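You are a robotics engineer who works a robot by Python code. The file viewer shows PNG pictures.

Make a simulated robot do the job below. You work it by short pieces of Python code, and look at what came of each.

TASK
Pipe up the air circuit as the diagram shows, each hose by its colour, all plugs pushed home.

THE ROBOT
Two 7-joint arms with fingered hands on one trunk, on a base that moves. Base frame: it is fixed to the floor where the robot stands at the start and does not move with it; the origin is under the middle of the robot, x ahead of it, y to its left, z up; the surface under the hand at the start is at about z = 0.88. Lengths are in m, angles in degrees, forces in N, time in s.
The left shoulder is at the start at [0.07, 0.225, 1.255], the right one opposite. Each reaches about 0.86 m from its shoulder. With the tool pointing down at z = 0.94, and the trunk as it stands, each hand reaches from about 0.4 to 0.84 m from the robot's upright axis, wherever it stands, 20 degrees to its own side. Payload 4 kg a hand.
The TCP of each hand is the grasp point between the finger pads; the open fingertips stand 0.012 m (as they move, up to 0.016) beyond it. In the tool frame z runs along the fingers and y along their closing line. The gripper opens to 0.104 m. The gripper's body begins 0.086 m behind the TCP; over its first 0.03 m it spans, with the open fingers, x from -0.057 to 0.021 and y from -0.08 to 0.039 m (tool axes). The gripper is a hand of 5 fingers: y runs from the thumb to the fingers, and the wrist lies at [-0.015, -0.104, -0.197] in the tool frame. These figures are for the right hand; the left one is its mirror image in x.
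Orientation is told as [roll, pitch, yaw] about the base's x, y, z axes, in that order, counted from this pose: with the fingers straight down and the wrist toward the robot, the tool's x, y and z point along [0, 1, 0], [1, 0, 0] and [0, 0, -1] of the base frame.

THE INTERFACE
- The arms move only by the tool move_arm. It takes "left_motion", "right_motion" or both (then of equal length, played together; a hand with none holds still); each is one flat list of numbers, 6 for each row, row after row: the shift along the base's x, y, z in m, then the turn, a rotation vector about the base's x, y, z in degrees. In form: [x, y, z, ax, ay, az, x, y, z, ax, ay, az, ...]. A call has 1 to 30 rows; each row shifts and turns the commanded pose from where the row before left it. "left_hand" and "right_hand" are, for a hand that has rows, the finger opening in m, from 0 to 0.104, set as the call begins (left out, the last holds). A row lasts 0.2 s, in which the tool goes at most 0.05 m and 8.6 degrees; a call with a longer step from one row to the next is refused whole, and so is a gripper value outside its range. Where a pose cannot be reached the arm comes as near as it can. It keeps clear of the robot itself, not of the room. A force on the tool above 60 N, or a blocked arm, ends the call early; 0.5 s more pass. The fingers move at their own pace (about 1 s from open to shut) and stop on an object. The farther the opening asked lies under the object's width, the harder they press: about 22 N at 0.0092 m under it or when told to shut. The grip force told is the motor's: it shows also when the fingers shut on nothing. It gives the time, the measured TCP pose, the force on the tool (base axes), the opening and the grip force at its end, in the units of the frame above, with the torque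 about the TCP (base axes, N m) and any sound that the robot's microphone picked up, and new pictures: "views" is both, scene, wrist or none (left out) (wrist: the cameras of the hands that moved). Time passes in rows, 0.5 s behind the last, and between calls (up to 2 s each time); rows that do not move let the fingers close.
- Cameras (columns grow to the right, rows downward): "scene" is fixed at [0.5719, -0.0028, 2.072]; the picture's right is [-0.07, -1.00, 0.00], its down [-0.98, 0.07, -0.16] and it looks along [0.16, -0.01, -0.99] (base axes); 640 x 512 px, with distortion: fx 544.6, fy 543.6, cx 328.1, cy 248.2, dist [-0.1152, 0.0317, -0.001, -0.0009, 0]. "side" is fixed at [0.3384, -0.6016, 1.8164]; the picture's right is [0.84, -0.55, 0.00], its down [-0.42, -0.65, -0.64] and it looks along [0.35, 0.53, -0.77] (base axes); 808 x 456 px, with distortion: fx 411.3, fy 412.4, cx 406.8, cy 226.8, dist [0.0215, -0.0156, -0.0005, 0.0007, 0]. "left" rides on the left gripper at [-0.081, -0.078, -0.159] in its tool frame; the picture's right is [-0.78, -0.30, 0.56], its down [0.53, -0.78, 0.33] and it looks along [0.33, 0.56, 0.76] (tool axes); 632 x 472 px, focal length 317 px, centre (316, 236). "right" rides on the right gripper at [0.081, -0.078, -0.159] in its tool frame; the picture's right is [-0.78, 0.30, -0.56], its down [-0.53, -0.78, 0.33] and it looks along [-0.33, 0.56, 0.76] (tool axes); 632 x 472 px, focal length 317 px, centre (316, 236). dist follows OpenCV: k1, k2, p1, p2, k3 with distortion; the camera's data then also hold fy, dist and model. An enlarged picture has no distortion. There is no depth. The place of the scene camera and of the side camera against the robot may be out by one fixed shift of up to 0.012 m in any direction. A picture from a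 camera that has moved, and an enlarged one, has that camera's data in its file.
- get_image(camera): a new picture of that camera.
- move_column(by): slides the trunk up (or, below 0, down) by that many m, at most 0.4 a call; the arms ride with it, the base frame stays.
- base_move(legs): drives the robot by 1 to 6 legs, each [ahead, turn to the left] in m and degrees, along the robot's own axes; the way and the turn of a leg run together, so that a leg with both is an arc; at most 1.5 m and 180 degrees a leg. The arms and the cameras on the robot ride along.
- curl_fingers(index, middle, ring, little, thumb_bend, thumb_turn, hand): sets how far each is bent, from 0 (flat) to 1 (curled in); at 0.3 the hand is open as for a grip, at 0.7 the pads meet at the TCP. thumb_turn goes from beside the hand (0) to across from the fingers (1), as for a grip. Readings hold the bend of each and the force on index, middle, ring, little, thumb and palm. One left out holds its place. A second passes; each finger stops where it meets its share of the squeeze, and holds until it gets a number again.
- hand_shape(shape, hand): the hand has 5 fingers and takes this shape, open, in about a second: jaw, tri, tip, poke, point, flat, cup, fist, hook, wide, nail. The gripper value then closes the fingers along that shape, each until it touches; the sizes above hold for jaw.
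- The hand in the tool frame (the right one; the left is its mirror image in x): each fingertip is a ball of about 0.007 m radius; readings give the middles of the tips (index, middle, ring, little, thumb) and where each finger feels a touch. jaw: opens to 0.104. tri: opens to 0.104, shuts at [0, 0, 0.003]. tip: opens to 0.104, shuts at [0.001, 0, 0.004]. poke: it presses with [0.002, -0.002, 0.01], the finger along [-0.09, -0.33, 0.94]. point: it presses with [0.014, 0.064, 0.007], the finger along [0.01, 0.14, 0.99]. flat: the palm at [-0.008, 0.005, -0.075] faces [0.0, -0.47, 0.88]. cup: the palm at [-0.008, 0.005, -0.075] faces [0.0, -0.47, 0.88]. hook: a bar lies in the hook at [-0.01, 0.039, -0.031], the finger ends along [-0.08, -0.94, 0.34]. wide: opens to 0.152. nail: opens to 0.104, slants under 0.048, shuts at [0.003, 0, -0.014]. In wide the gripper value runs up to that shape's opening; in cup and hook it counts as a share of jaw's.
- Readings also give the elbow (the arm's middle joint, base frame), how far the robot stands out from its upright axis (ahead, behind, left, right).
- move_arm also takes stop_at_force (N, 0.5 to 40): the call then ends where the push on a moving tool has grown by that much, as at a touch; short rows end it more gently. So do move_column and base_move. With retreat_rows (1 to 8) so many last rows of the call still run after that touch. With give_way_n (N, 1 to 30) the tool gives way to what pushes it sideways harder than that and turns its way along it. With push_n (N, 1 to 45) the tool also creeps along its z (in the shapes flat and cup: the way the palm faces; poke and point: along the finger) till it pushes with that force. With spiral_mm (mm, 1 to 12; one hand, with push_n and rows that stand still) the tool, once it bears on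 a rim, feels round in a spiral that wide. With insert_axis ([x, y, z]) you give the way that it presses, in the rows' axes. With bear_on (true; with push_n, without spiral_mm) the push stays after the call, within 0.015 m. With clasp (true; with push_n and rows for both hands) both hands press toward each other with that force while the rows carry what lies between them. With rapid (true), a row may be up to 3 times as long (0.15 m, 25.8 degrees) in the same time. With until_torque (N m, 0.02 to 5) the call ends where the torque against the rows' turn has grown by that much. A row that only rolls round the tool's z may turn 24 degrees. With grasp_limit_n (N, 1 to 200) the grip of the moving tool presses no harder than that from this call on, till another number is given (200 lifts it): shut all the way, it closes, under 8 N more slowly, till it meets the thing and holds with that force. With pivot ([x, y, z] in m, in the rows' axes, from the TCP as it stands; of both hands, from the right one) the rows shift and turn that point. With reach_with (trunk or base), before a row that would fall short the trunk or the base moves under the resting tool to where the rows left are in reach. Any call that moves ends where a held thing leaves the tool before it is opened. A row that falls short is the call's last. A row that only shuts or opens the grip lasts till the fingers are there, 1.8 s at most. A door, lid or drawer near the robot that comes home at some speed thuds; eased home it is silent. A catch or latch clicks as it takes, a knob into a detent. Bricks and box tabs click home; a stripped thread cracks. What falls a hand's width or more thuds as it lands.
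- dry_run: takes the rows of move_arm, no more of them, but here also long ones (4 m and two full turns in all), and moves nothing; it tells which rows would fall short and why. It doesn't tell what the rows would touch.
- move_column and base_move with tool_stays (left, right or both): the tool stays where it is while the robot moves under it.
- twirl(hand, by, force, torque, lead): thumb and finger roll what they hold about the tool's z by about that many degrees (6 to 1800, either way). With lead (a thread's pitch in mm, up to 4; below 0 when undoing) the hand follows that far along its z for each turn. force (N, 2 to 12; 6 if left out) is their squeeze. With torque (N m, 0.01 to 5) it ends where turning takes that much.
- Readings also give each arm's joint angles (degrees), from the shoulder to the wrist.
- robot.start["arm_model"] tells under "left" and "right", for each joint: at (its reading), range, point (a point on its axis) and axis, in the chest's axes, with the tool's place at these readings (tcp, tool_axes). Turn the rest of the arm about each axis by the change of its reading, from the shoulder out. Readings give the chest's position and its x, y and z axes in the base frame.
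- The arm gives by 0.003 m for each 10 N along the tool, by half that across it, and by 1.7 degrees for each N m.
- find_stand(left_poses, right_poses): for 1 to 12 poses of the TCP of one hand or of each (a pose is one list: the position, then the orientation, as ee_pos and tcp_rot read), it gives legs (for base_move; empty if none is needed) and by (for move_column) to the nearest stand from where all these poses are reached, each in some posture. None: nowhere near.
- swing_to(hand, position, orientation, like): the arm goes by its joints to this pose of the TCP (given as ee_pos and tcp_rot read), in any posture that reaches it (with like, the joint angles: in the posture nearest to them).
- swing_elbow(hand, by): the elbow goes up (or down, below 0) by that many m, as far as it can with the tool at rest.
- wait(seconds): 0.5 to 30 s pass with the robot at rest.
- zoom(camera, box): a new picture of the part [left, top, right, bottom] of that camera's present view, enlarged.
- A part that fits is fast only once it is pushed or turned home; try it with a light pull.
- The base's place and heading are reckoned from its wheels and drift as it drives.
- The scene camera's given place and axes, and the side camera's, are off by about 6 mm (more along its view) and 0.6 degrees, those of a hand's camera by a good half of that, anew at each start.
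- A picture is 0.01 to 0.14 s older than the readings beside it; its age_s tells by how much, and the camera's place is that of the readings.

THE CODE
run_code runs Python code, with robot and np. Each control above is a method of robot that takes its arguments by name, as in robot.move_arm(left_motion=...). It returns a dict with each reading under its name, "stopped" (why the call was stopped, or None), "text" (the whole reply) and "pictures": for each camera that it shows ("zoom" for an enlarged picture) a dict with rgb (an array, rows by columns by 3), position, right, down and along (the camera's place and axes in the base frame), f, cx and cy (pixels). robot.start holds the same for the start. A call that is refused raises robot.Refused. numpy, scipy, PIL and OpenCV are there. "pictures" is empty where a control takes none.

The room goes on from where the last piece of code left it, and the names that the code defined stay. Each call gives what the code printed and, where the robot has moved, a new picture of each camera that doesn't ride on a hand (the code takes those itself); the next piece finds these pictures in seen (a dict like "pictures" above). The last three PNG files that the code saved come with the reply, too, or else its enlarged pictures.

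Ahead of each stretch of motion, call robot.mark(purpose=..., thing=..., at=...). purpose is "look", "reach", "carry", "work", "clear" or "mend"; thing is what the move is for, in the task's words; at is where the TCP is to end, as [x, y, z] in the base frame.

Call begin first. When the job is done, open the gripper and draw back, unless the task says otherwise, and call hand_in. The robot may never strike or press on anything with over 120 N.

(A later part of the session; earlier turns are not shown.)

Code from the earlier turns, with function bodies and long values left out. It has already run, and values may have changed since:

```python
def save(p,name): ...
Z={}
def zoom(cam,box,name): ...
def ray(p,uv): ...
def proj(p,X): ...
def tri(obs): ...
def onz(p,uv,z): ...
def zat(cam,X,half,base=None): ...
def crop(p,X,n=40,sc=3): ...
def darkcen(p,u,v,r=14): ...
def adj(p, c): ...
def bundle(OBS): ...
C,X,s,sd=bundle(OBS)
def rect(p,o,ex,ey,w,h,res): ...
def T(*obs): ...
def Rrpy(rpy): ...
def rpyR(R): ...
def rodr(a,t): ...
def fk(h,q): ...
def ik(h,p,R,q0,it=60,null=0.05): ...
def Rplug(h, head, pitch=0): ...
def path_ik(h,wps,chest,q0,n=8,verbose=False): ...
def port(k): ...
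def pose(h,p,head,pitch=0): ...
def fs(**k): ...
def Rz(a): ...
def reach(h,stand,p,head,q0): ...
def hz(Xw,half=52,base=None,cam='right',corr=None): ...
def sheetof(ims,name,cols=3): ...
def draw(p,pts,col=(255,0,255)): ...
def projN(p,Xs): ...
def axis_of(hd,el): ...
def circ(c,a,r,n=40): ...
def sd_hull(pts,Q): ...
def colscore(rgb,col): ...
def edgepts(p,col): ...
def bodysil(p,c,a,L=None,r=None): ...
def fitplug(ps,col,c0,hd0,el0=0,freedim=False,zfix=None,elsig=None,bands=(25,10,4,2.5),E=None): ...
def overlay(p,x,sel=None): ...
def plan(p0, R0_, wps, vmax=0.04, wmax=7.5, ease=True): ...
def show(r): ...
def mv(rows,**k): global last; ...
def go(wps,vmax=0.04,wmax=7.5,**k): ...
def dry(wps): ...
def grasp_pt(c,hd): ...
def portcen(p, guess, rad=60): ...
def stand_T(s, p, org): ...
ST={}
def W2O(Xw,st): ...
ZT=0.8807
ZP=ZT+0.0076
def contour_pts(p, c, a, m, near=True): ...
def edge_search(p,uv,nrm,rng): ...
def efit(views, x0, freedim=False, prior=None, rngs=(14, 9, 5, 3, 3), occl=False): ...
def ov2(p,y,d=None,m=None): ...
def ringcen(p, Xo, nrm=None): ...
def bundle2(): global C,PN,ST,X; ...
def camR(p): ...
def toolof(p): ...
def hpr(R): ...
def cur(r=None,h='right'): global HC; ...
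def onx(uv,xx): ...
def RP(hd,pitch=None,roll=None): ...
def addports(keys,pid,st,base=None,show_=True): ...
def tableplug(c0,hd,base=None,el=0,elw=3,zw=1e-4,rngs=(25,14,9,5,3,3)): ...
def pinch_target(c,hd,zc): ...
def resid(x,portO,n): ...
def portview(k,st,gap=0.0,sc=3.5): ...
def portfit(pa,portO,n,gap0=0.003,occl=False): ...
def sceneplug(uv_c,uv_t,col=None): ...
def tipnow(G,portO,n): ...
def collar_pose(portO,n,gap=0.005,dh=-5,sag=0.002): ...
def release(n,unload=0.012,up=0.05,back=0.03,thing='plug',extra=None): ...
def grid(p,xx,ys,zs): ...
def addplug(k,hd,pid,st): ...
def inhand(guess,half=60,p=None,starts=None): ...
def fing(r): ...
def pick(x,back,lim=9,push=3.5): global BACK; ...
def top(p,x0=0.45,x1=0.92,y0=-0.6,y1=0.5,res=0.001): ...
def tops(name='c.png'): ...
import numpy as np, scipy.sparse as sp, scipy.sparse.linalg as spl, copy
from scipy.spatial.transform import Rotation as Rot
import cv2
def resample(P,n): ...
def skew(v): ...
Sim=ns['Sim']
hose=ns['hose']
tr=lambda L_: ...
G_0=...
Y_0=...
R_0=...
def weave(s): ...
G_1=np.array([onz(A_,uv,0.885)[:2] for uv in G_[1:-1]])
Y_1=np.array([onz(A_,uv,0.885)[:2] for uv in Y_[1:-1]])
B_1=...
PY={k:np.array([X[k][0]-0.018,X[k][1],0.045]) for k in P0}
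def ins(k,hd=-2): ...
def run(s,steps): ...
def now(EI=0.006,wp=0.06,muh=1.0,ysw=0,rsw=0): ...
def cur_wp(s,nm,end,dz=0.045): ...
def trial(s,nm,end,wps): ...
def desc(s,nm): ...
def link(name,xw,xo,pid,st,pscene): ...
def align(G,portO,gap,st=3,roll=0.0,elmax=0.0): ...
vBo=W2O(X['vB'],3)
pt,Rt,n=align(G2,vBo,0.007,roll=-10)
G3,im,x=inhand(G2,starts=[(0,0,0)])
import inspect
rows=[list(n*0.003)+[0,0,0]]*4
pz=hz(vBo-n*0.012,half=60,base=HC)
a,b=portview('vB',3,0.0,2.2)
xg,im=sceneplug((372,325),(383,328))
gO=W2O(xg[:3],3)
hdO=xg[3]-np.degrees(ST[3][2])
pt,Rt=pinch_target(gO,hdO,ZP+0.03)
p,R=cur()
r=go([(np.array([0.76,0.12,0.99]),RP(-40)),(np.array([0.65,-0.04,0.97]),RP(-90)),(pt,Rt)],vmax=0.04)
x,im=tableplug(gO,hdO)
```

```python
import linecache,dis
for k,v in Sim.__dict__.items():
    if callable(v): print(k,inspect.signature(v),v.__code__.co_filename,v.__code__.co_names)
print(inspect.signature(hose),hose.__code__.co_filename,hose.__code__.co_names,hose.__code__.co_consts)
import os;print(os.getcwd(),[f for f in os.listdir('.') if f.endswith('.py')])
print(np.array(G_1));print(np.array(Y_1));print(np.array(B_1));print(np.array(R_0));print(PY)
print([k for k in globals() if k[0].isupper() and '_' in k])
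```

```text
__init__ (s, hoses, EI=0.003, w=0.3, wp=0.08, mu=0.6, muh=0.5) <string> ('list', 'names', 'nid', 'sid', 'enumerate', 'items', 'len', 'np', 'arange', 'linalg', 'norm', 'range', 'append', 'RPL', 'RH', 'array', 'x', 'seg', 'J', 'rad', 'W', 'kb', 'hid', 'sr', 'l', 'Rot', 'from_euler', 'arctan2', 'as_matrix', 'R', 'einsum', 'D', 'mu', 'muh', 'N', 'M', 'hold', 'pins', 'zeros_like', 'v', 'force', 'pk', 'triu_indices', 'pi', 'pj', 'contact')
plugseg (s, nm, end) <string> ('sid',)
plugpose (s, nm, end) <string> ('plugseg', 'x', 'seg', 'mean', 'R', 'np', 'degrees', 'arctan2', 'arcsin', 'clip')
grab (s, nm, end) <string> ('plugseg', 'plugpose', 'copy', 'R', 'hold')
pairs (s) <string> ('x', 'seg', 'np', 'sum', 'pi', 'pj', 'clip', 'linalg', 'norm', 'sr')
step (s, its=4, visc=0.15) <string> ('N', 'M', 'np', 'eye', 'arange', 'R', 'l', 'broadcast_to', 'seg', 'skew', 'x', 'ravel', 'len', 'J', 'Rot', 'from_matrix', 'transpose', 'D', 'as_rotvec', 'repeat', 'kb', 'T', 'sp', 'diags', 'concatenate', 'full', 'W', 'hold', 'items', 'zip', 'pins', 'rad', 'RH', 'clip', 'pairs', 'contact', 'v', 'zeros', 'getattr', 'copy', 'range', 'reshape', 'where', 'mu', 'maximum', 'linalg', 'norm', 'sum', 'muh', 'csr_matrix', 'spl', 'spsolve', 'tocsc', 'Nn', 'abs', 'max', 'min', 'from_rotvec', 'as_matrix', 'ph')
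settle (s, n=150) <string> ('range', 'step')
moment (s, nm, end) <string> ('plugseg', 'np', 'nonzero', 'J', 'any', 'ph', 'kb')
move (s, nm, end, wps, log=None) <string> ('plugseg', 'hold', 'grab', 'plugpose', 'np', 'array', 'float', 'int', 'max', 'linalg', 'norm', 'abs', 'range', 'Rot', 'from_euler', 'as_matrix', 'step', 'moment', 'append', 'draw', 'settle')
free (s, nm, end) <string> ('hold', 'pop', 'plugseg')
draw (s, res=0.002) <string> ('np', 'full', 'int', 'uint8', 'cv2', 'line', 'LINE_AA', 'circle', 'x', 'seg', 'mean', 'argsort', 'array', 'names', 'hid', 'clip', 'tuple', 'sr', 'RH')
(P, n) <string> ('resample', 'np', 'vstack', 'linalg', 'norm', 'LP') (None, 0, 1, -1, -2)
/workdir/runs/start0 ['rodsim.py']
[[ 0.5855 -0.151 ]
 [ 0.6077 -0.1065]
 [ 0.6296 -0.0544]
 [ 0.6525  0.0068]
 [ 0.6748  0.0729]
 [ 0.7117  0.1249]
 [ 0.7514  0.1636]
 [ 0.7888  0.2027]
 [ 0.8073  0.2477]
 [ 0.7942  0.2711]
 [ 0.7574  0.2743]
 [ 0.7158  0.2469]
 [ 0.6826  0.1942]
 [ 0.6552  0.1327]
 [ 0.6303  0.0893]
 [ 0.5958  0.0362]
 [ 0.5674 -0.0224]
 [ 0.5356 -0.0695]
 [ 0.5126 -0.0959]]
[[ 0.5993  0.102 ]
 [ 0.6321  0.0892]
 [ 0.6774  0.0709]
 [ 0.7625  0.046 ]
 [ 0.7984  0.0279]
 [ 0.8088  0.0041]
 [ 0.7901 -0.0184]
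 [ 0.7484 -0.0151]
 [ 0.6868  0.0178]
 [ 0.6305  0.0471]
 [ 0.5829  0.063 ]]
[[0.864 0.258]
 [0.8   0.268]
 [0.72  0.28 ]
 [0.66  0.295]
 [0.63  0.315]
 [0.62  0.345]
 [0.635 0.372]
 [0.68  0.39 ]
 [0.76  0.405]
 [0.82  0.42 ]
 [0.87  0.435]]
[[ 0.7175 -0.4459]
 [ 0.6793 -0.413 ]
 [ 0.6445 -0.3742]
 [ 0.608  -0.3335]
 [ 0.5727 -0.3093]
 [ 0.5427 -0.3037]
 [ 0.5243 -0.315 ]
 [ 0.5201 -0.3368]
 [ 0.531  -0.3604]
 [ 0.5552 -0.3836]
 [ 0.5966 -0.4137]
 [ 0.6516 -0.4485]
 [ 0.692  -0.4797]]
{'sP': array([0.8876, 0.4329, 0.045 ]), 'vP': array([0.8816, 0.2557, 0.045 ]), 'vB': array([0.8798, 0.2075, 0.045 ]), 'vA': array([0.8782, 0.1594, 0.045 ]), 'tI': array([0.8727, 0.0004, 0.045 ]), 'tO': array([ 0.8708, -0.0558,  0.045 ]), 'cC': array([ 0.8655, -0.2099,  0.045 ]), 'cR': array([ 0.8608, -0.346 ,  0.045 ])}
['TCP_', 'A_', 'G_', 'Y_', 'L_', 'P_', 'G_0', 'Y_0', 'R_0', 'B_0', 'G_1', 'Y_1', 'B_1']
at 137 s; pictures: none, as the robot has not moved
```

```python
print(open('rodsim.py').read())
p=zoom('scene',[130,190,330,370],'b')
```

```text
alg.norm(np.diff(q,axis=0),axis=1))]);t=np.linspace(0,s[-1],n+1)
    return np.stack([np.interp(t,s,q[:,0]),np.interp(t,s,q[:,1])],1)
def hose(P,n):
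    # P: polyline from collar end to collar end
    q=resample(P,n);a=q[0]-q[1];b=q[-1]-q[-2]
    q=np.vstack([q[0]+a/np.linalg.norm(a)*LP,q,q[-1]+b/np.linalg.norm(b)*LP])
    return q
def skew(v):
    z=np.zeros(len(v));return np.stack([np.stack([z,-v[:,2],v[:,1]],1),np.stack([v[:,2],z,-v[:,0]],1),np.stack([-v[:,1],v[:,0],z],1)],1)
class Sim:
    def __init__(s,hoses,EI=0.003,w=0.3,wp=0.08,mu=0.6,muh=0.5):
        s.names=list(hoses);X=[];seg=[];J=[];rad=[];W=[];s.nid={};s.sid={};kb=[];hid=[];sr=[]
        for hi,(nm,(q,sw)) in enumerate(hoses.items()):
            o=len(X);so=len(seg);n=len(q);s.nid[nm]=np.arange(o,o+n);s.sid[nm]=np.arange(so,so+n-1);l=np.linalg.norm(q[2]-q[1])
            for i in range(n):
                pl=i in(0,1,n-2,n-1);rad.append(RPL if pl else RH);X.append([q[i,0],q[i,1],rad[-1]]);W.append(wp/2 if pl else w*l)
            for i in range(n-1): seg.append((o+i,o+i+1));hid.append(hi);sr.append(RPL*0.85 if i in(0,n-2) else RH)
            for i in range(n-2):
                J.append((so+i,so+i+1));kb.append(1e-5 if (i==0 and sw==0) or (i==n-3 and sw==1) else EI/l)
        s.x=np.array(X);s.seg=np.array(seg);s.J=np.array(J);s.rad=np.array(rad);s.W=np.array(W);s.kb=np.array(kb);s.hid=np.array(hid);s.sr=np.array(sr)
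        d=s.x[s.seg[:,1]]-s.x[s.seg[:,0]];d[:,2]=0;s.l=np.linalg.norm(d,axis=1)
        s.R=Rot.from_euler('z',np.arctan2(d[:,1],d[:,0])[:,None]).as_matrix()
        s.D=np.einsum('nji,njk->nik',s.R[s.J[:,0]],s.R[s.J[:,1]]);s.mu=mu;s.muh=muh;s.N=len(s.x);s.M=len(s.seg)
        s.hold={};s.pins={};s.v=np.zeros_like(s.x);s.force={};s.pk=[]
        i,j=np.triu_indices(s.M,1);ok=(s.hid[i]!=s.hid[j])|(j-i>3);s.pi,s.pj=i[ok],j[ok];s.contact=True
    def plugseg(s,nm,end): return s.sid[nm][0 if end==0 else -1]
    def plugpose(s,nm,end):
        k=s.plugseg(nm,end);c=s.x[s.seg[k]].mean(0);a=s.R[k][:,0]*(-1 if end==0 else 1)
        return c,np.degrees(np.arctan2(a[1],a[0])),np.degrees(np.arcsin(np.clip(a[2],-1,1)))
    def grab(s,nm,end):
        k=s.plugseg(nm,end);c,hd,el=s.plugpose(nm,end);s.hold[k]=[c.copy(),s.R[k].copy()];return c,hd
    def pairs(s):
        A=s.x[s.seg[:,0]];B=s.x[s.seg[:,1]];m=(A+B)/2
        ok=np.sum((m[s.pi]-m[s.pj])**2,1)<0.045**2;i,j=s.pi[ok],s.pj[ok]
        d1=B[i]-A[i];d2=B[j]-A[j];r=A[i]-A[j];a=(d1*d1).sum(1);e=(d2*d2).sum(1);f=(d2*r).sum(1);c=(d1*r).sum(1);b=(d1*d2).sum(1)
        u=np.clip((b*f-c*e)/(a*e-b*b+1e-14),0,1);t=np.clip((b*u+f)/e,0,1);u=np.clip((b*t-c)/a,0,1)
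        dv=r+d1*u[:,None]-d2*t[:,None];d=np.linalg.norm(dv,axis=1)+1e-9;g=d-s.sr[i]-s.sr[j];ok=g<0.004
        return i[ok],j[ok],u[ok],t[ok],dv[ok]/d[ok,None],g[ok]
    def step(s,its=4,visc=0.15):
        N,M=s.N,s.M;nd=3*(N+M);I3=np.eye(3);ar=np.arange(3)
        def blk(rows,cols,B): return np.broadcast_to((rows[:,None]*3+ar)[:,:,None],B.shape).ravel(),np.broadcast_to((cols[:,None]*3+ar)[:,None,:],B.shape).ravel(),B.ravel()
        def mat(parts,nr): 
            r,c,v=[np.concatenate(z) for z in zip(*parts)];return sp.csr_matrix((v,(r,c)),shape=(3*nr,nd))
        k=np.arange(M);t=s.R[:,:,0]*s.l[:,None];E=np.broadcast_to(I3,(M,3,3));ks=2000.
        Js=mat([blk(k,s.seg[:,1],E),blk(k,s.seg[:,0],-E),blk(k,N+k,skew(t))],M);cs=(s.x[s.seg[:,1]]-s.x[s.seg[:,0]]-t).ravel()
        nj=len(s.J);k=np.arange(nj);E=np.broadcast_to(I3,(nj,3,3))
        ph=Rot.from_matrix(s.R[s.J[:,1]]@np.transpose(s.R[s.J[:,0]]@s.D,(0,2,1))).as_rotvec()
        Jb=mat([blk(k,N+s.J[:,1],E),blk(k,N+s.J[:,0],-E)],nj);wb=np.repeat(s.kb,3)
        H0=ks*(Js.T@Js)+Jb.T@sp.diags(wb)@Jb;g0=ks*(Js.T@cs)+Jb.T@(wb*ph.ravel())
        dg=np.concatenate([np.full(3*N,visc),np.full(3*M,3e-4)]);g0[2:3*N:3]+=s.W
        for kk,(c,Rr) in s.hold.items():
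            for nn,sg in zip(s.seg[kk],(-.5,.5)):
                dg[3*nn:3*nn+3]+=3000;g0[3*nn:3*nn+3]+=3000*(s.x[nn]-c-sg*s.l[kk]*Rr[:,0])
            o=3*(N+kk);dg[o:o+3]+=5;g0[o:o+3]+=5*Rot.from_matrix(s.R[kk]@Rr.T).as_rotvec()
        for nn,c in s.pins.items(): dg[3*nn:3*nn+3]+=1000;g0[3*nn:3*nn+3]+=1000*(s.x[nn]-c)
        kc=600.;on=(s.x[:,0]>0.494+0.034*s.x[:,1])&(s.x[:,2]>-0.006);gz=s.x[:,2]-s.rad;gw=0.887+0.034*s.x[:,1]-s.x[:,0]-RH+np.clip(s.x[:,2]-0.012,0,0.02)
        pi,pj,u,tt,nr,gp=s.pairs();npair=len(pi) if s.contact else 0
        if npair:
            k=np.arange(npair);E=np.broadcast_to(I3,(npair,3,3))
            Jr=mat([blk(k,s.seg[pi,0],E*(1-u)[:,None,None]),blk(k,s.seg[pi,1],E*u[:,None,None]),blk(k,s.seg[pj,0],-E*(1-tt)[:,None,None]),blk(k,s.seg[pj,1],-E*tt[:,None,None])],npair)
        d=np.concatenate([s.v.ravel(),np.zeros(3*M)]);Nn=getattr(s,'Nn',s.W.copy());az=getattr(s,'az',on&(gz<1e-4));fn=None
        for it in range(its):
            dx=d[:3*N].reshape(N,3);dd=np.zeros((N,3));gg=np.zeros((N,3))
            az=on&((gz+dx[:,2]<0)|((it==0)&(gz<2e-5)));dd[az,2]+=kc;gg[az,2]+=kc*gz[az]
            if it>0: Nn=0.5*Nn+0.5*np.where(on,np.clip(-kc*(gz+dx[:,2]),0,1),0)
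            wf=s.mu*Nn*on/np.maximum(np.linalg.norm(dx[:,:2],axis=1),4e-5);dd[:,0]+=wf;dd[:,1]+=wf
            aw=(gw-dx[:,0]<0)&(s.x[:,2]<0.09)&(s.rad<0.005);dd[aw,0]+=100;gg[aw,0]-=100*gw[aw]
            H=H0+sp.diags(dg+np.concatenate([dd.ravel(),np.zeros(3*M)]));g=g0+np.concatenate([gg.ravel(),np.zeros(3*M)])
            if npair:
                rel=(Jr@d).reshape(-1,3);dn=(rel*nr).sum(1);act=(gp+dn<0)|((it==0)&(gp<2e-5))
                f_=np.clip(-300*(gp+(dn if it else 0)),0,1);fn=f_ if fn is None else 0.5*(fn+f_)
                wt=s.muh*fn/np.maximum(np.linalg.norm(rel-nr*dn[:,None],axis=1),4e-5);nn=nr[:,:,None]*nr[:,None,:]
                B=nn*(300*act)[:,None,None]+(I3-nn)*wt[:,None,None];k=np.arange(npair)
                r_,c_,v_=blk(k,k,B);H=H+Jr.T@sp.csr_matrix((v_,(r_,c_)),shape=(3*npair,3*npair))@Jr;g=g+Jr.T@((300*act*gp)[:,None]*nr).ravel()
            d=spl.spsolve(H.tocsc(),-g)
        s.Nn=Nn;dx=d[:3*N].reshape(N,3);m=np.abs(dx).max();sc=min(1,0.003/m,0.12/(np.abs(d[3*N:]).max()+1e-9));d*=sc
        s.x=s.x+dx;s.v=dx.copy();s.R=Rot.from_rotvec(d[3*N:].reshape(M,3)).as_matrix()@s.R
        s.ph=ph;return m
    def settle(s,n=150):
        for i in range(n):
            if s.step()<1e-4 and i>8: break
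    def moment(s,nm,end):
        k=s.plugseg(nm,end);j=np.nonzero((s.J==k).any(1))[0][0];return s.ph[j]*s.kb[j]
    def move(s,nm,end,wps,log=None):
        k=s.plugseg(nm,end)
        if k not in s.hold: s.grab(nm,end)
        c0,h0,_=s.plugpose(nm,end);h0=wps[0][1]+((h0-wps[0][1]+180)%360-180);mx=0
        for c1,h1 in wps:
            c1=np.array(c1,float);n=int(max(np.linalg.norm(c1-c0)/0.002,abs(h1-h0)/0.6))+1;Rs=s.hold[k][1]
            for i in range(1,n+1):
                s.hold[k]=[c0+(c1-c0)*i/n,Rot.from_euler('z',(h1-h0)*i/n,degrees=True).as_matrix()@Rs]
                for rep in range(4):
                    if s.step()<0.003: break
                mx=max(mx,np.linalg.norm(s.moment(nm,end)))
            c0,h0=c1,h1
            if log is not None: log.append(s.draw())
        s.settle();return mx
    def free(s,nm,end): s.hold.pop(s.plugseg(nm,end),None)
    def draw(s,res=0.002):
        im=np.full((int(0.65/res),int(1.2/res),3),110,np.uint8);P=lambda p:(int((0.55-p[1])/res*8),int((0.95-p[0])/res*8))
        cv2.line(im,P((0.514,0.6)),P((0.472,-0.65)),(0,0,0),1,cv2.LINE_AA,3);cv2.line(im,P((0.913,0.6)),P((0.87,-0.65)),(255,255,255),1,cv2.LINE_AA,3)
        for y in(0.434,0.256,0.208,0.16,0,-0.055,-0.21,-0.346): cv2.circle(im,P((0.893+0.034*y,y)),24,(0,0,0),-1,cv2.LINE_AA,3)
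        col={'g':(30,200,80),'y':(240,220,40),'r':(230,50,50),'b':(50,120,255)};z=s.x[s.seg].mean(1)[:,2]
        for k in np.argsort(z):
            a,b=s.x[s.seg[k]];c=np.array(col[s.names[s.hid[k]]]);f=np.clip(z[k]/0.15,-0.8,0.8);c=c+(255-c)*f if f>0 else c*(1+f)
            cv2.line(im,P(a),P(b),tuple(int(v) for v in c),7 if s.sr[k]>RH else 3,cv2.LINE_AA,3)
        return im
at 137 s; pictures: b.png
```

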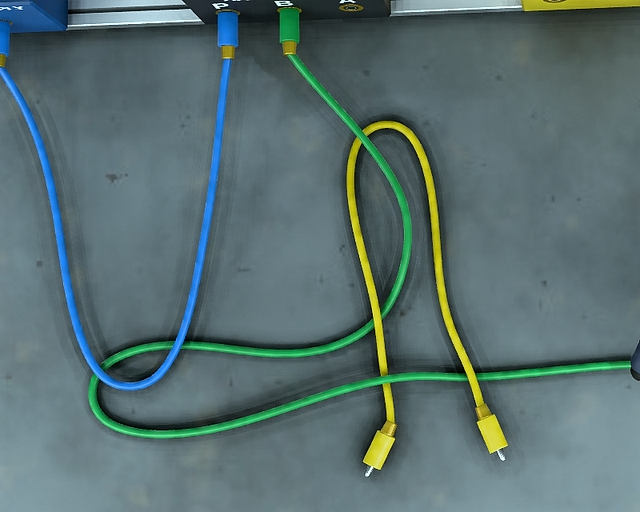

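```python
import time
from scipy.interpolate import splprep,splev
pb=adj(Z['b'],C['scene'])
def tr(pa,pts):
    return np.array([onz(pa,q[:2],ZT+(q[2] if len(q)>2 else 0.0033))-[0,0,ZT] for q in pts])
Gn=tr(pb,[(289,54,.045),(325,97,.03),(360,135,.013),(392,180,.005),(407,235),(400,285),(375,322),(330,347),(280,353),(220,348),(160,345),(115,358),(93,392),(105,423),(155,434),(230,424),(300,402),(345,387,.007),(385,379,.011),(430,376,.011),(467,376,.011),(530,372,.006),(620,366)])
Gn=np.vstack([Gn,[xg[0]-0.023*np.cos(np.radians(xg[3])),xg[1]-0.023*np.sin(np.radians(xg[3])),0.0075]])
Yn=tr(pb,[(390,421,.007),(385,379),(380,345,.009),(376,320,.011),(368,280,.008),(355,220),(351,175),(362,138),(388,124),(415,140),(431,185),(438,250),(447,320),(467,370),(482,406,.007)])
Bn=tr(pb,[(228,57,.045),(220,150,.03),(205,250,.015),(180,345,.011),(155,378,.009),(125,386,.009),(95,365,.011),(70,300,.008),(52,200,.018),(30,120,.035),(3,66,.045)])
def res3(P,n):
    tck,u=splprep(P.T,s=0,k=3);q=np.array(splev(np.linspace(0,1,400),tck)).T
    s_=np.concatenate([[0],np.cumsum(np.linalg.norm(np.diff(q,axis=0),axis=1))]);t=np.linspace(0,s_[-1],n+1)
    return np.stack([np.interp(t,s_,q[:,i]) for i in range(3)],1),s_[-1]
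def setshape(s,nm,P,h0,h1):
    ids=s.nid[nm];q,L=res3(P,len(ids)-3)
    lp=s.l[s.sid[nm][0]]
    q=np.vstack([q[0]+lp*axis_of(h0,0),q,q[-1]+lp*axis_of(h1,0)]);s.x[ids]=q
    d=np.diff(q,axis=0);hd=np.arctan2(d[:,1],d[:,0]);el=np.arcsin(d[:,2]/np.linalg.norm(d,axis=1))
    s.R[s.sid[nm]]=Rot.from_euler('ZY',np.stack([hd,-el],1)).as_matrix()
    return L,s.l[s.sid[nm]][1:-1].sum()
def now2(EI=0.004,wp=0.07,muh=1.0,mu=0.7,G=None,rsw=0):
    s=Sim({'g':(hose(G_0 if G is None else G,48),0),'y':(hose(Y_0,25),0),'r':(hose(R_0,26),rsw),'b':(hose(B_1,28),1)},EI=EI,wp=wp,muh=muh,mu=mu)
    L=[setshape(s,'g',Gn,-2,xg[3]),setshape(s,'y',Yn,152,-160),setshape(s,'b',Bn,-2,-2)]
    s.grab('b',0);s.grab('b',1);s.grab('g',0);s.settle();return s,L
print(np.array(G_0)[[0,1,-2,-1]],np.array(Y_0)[[0,1,-2,-1]])
s,L=now2();print(L,desc(s,'g'),desc(s,'y'))
log=[s.draw()];t0=time.time()
mx=s.move('g',1,[((0.60,-0.11,0.05),-110),((0.70,-0.17,0.06),-60),((0.76,-0.30,0.05),-25),(PY['cR']-[0.07,0,0],-8),(PY['cR'],-2)],log)
print(mx,s.moment('g',1),desc(s,'y'),time.time()-t0)
sheetof(log,'a.png',3)
```

```text
[[ 0.7074 -0.3455]
 [ 0.7051 -0.2908]
 [ 0.6656 -0.3088]
 [ 0.6666 -0.3496]] [[ 0.6014 -0.1531]
 [ 0.647  -0.131 ]
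 [ 0.6594 -0.1675]
 [ 0.618  -0.1899]]
[(np.float64(0.9801679694842748), np.float64(0.9826892763746647)), (np.float64(0.49880047065035), np.float64(0.502659411001922)), (np.float64(0.5577731661831412), np.float64(0.551168999165015))] g0(0.88,0.21,z45) -1 g1(0.59,-0.10,z7) -107 y0(0.56,0.16,z7) 149 y1(0.56,0.07,z8) -163
0.0392070369045504 [-0.0008  0.0096  0.0356] y0(0.58,0.03,z8) -178 y1(0.60,0.01,z8) -135 6.609573841094971
at 137 s; pictures: a.png
```

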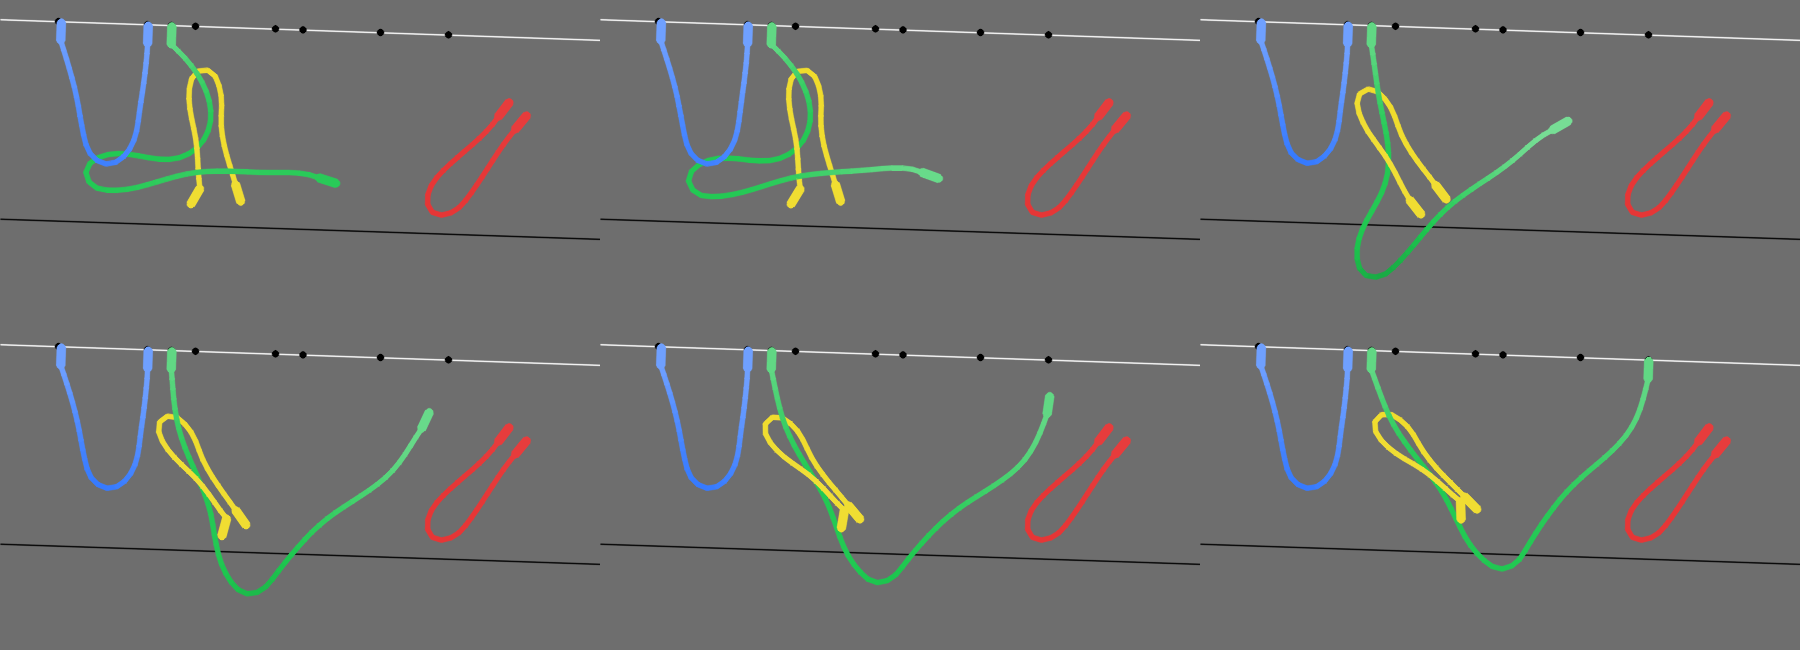

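```python
import copy
paths={'A':[((0.60,-0.11,0.05),-110),((0.70,-0.17,0.06),-60),((0.76,-0.30,0.05),-25)],
'B':[((0.60,-0.11,0.05),-110),((0.66,-0.25,0.06),-90),((0.75,-0.36,0.05),-45)],
'C':[((0.60,-0.11,0.05),-110),((0.72,-0.10,0.06),-50),((0.78,-0.30,0.05),-30)],
'D':[((0.60,-0.11,0.05),-110),((0.68,-0.16,0.16),-70),((0.76,-0.30,0.14),-30)],
'E':[((0.60,-0.11,0.05),-110),((0.78,-0.17,0.07),-80),((0.79,-0.31,0.06),-45)]}
ims=[];t0=time.time()
for par in (dict(EI=0.004,mu=0.7,muh=1.0),dict(EI=0.003,mu=1.0,muh=1.0,G=G_1)):
    s0,_=now2(**par)
    for k,w in paths.items():
        s=copy.deepcopy(s0);mx=s.move('g',1,w+[(PY['cR']-[0.07,0,0],-8),(PY['cR'],-2)])
        print(k,'%.3f'%mx,s.moment('g',1),desc(s,'y'),round(time.time()-t0));ims.append(s.draw())
sheetof(ims[:5]+[ims[0]*0]+ims[5:],'a.png',3)
```

```text
A 0.039 [-0.0008  0.0096  0.0356] y0(0.58,0.03,z8) -178 y1(0.60,0.01,z8) -135 5
B 0.039 [-0.0008  0.0096  0.0357] y0(0.58,0.03,z8) -166 y1(0.59,0.01,z8) -138 12
C 0.039 [-0.0008  0.0096  0.0356] y0(0.58,0.03,z8) -167 y1(0.59,0.01,z8) -138 19
D 0.039 [-0.0008  0.0096  0.0355] y0(0.60,0.03,z7) 162 y1(0.61,-0.00,z8) -127 27
E 0.039 [-0.0008  0.0096  0.0357] y0(0.58,0.03,z8) -173 y1(0.60,0.01,z8) -134 36
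A 0.032 [-0.0004  0.0081  0.0291] y0(0.57,0.05,z11) -146 y1(0.58,0.04,z7) -145 46
B 0.032 [-0.0003  0.0081  0.0282] y0(0.58,0.05,z13) -148 y1(0.58,0.04,z8) -148 55
C 0.032 [-0.0003  0.0081  0.0287] y0(0.57,0.05,z13) -148 y1(0.57,0.04,z8) -148 65
D 0.032 [-0.0004  0.008   0.0297] y0(0.57,0.06,z11) -147 y1(0.58,0.04,z7) -147 72
E 0.031 [-0.0003  0.0081  0.0282] y0(0.57,0.04,z13) -148 y1(0.57,0.03,z8) -148 84
at 137 s; pictures: a.png
```

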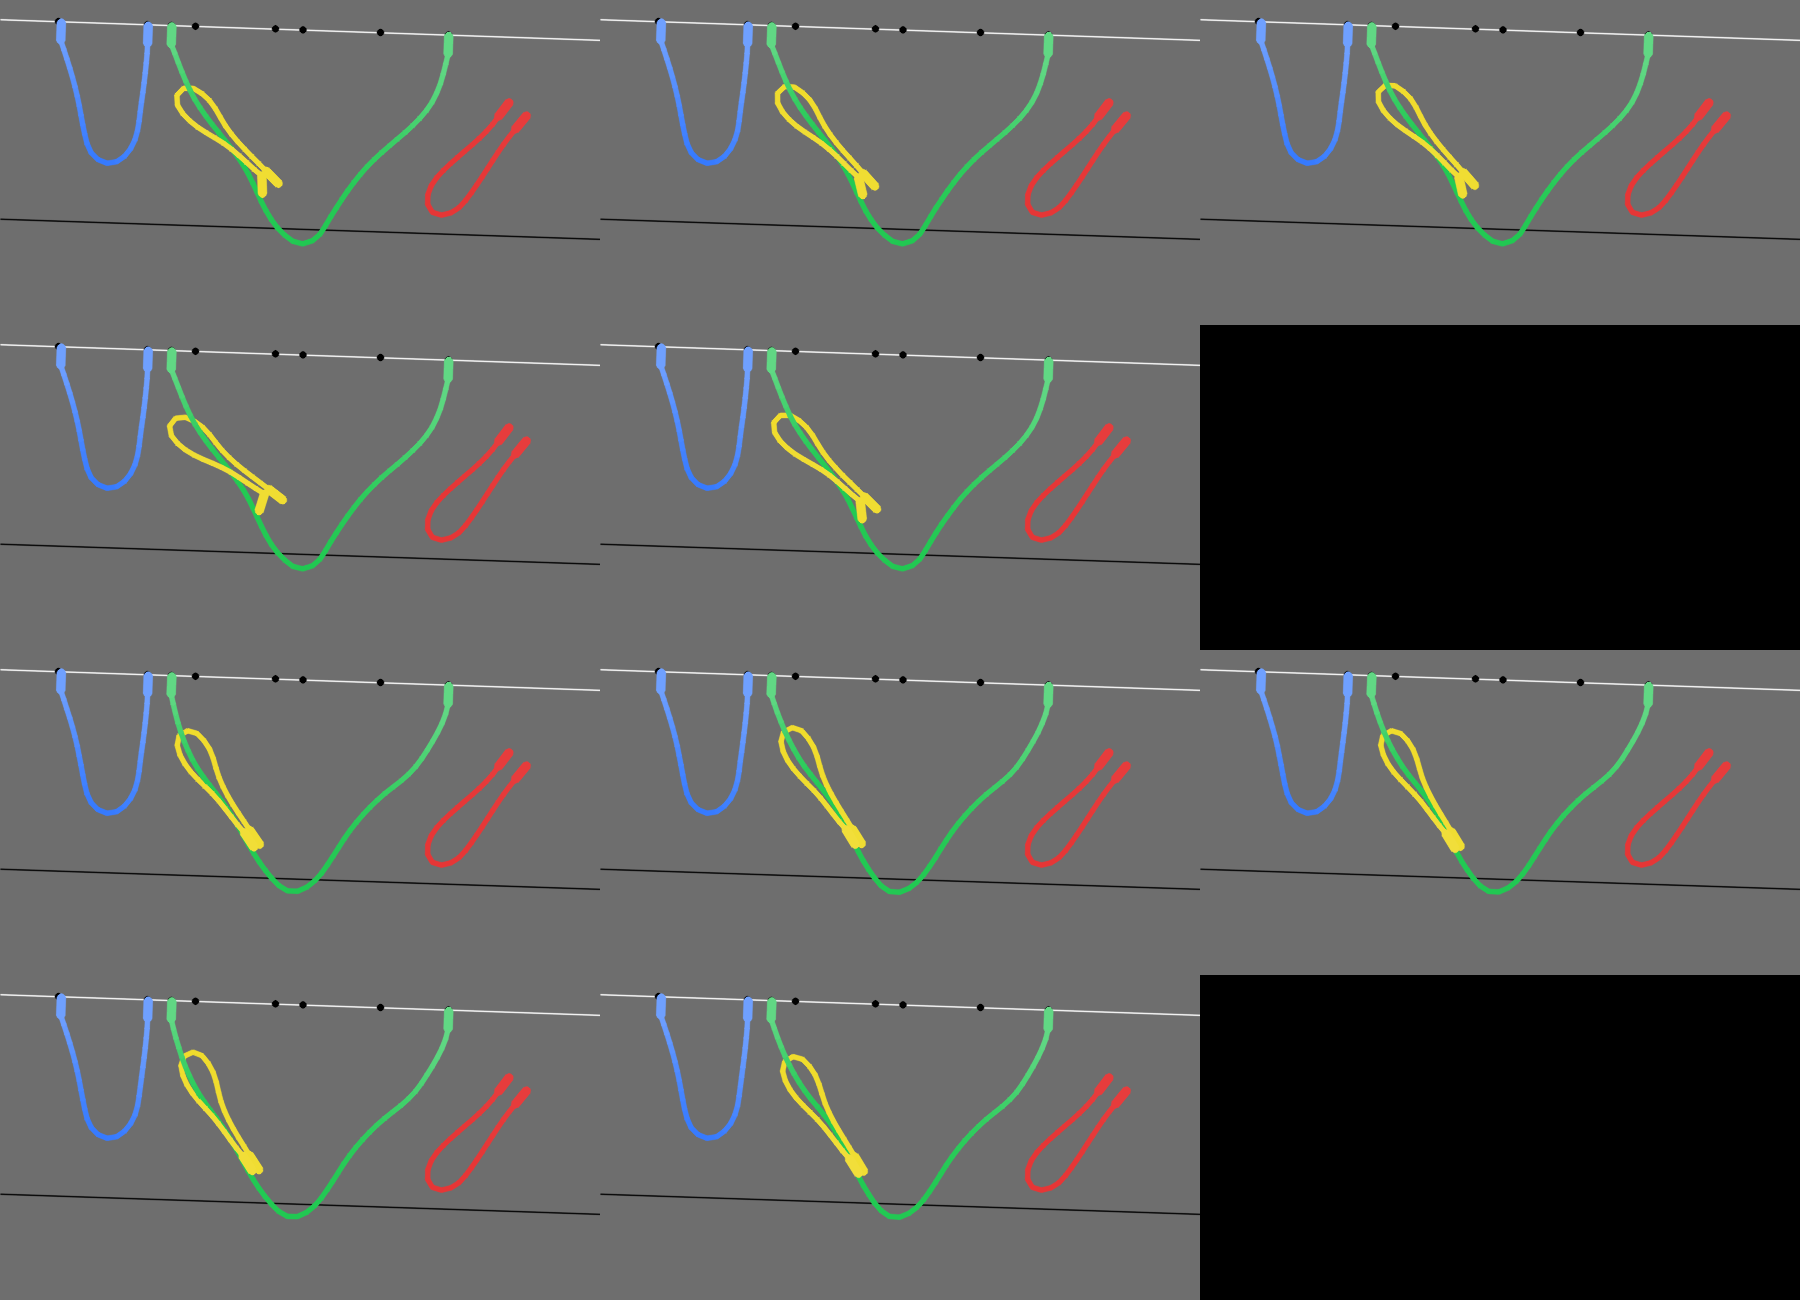

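```python
s0,_=now2();sA=copy.deepcopy(s0);sA.move('g',1,paths['A']+[(PY['cR']-[0.07,0,0],-8),(PY['cR'],-2)])
def up(s,nm,e,h=0.05):
    c,hd,_=s.plugpose(nm,e)
    if hd>90: hd-=360
    return [((c[0],c[1],h),hd)]
ims=[];t0=time.time()
for (e1,k1,e2,k2) in ((0,'cC',1,'tO'),(0,'tO',1,'cC'),(1,'tO',0,'cC')):
    s=copy.deepcopy(sA)
    w=up(s,'y',e1);m1=trial(s,'y',e1,w+[((0.68,(w[0][0][1]+PY[k1][1])/2-0.02,0.06),-70)]+ins(k1));ims.append(s.draw());d1=desc(s,'y')
    w=up(s,'y',e2);m2=trial(s,'y',e2,w+[((0.72,(w[0][0][1]+PY[k2][1])/2,0.07),w[0][1]/2)]+ins(k2));ims.append(s.draw())
    print(e1,k1,m1,d1,m2,round(time.time()-t0))
# high lifts
for H,xy in ((0.30,(0.65,-0.1)),(0.42,(0.62,0.0)),(0.5,(0.65,-0.2))):
    s=copy.deepcopy(s0);log=[]
    mx=s.move('g',1,[((0.60,-0.11,0.05),-110),((*xy,H),-70),((0.74,-0.32,H*0.8),-30),(PY['cR']-[0.07,0,0],-8),(PY['cR'],-2)],log);ims+= [log[1],s.draw()]
    print(H,mx,desc(s,'y'),round(time.time()-t0))
sheetof([cv2.resize(i,None,fx=0.8,fy=0.8,interpolation=cv2.INTER_AREA) for i in ims],'a.png',4)
```

```text
0 cC [(0, 0), (0, 0), (0, 0), (0, 0)] y0(0.87,-0.21,z45) -1 y1(0.73,-0.23,z8) -109 [(12, 1), (42, -38), (42, 8), (34, 24)] 19
0 tO [(0, 0), (0, 0), (0, 0), (0, 0)] y0(0.87,-0.06,z45) -1 y1(0.75,-0.09,z7) -101 [(13, 1), (43, -38), (68, -67), (68, -53)] 35
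1 tO [(12, -1), (41, -38), (59, -55), (57, -32)] y0(0.63,-0.11,z7) 130 y1(0.87,-0.06,z45) -1 [(0, 0), (0, 0), (0, 0), (0, 0)] 62
0.3 0.0377826687089705 y0(0.59,0.02,z8) 170 y1(0.61,-0.00,z8) -131 73
0.42 0.04424813221752496 y0(0.60,0.00,z9) -168 y1(0.61,-0.02,z8) -143 90
0.5 0.04528389943426752 y0(0.61,0.02,z24) 130 y1(0.60,0.01,z7) -139 125
at 137 s; pictures: a.png
```

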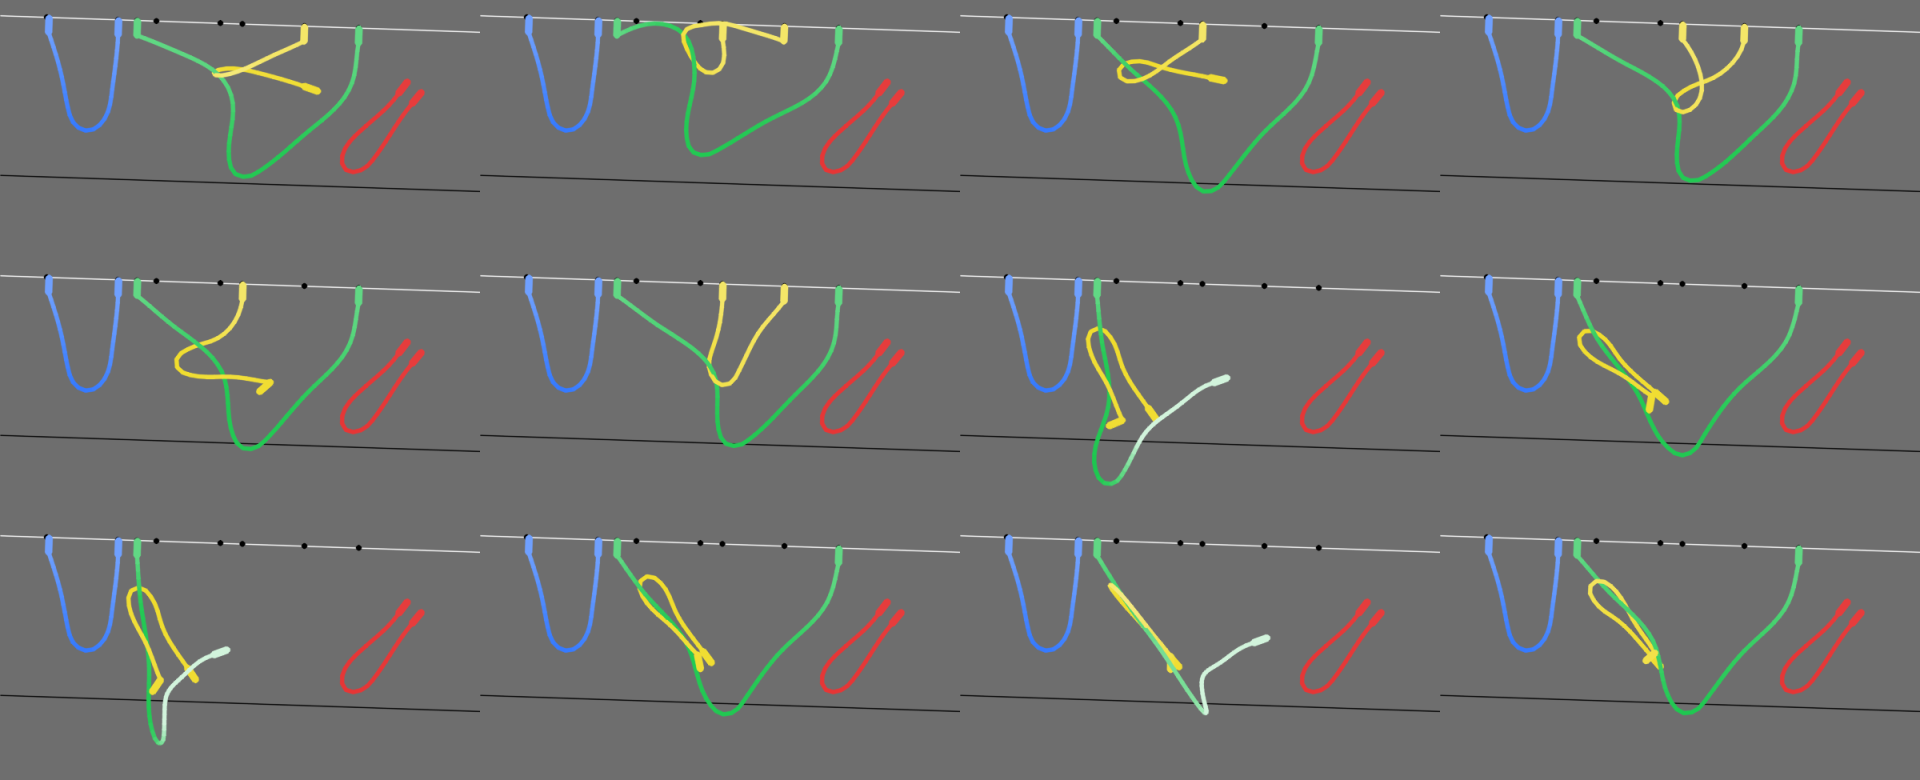

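```python
G,im=pick(x,0.002,lim=11)
cv2.imwrite('a.png',im[...,::-1])
```

```text
t 137.8 stopped None pos [ 0.5934 -0.1027  0.8765] head -115.7 pitch 7.9 roll 0.2 F [-0.3, 0.1, -0.3] T [-0.03, 0.0, 0.01] gap 0.0259 grip 0.1 ff [0.1, 0.0, 0.1, 0.0, 0.0, 0.0]
   q [97.7, 87.5, -134.9, 120.0, -76.0, 78.7, 64.7] elbow [0.5237, -0.2978, 1.2432] chest [0.3155, 0.2276, 1.2503]
   >> right joints allow a turn about the tool's z of: [130.0, -120.0]
t 138.7 stopped None pos [ 0.5929 -0.1034  0.8755] head -115.8 pitch 7.9 roll 0.2 F [0.5, 0.1, -0.3] T [-0.01, -0.03, -0.01] gap 0.0259 grip 0.1 ff [0.1, 0.0, 0.0, 0.0, 0.1, 0.0]
   q [97.3, 87.3, -135.0, 119.8, -76.1, 78.2, 64.4] elbow [0.5248, -0.2974, 1.239] chest [0.3155, 0.2275, 1.2503]
   >> right joints allow a turn about the tool's z of: [130.0, -120.0]
   tips [0.0009, 0.0193, -0.013] [0.0016, -0.0213, -0.0153] touch None meanF [0.11, 0.12, 0.08]
t 141.1 stopped None pos [ 0.5933 -0.1026  0.8738] head -115.8 pitch 7.9 roll 0.1 F [-0.2, 0.6, 3.8] T [0.01, 0.02, -0.01] gap 0.0087 grip 11.3 ff [11.9, 0.0, 0.0, 0.1, 12.0, 0.0]
   q [97.0, 87.1, -135.0, 119.6, -76.1, 77.9, 64.4] elbow [0.5266, -0.2945, 1.2402] chest [0.3153, 0.2277, 1.2503]
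   >> right joints allow a turn about the tool's z of: [130.0, -120.0]
   tips [0.0043, 0.0103, -0.0145] [0.003, -0.0139, -0.0157] touch [[0.0034, 0.0063, -0.0128], None, None, None, [0.0029, -0.0089, -0.0142]] meanF [0.01, 1.01, 4.01]
in hand c [  2.49  -0.87 -13.73] at pinch [  3.   -0.9 -13.7] ym -1.3 axis yaw -2.4 pitch 7.9 world hd -113.4 el -0.0 rms 0.45 83
[ 0.0004 -0.0006 -0.0021]
at 141 s; pictures: scene, side, a.png
```

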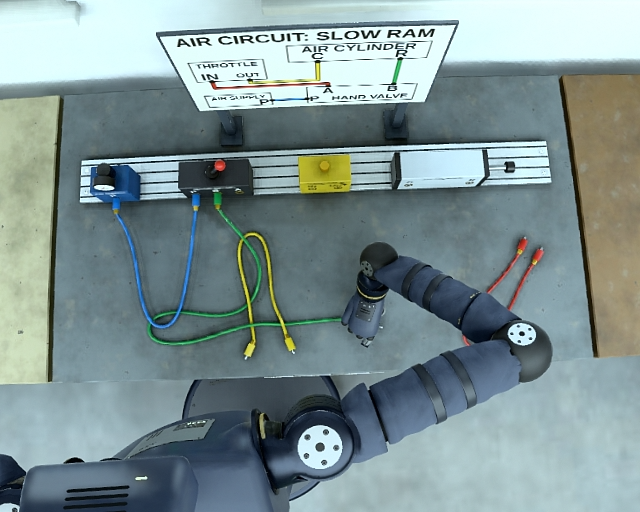

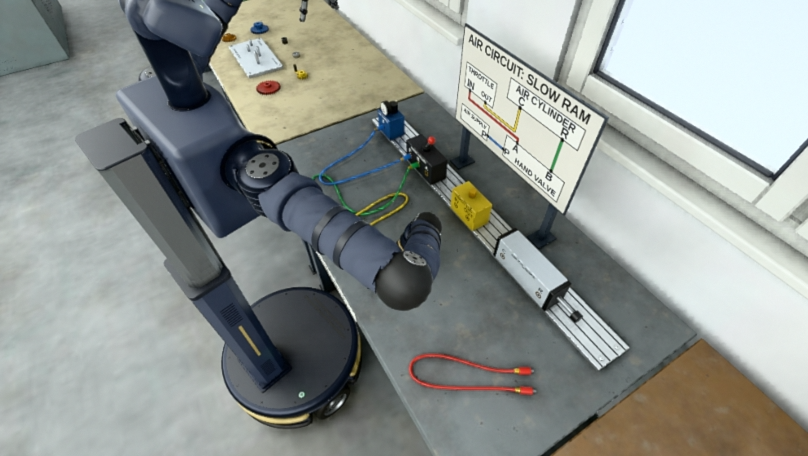

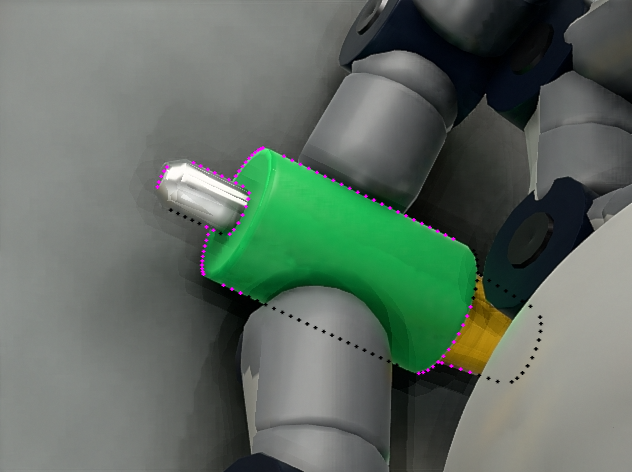

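```python
cRo=W2O(X['cR'],3)
pt,Rt,n=align(G,cRo,0.05);left=np.cross([0,0,1],n)
p,R=cur()
wps=[(p+[0.002,-0.002,0.035],R),(np.array([0.68,-0.17,0.93]),RP(-65)),(np.array([0.765,-0.29,0.92]),RP(-25)),(pt,Rt)]
dry(wps+[(pt+n*0.075,Rt)]);print(pt,hpr(Rt))
robot.mark(purpose='carry',thing='second green plug to cylinder port R',at=[float(v) for v in pt+n*0.046])
rows=np.vstack([[[0,0,0.006,0,0,0]],plan(p+[0,0,0.006],R,wps,vmax=0.025,wmax=6)]);print(len(rows))
r=mv(rows);fing(r)
G2,im,xx=inhand(G)
cv2.imwrite('a.png',im[...,::-1]);tops()
```

```text
every row is in reach
right fingertips at the last pose, as now bent (base frame): [[0.884, -0.354, 0.926], [0.867, -0.339, 0.968], [0.85, -0.336, 0.973], [0.838, -0.334, 0.976], [0.885, -0.33, 0.927]]
[ 0.8079 -0.3394  0.9117] [-4.46  7.9   0.  ]
22
t 145.9 stopped None pos [ 0.8089 -0.3437  0.9104] head -4.6 pitch 7.8 roll 0.0 F [-0.7, 0.3, -0.4] T [-0.03, 0.01, -0.01] gap 0.0084 grip 11.1 ff [10.1, 0.1, 0.0, 0.0, 10.4, 0.0]
   q [96.1, 91.2, -122.1, 96.8, -131.3, 76.8, -51.9] elbow [0.505, -0.2994, 1.2415] chest [0.3153, 0.2275, 1.2503]
   >> right joints allow a turn about the tool's z of: [270.0, -80.0]
   tips [0.0043, 0.0103, -0.0145] [0.003, -0.0139, -0.0157] touch [[0.0031, 0.0065, -0.0125], None, None, None, [0.003, -0.0092, -0.0143]] meanF None
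in hand c [  2.2   -0.89 -12.64] at pinch [  3.   -0.9 -12.5] ym -1.3 axis yaw -1.4 pitch 7.1 world hd -3.2 el 0.7 rms 0.58 85
at 146 s; pictures: scene, side, a.png, c.png
```

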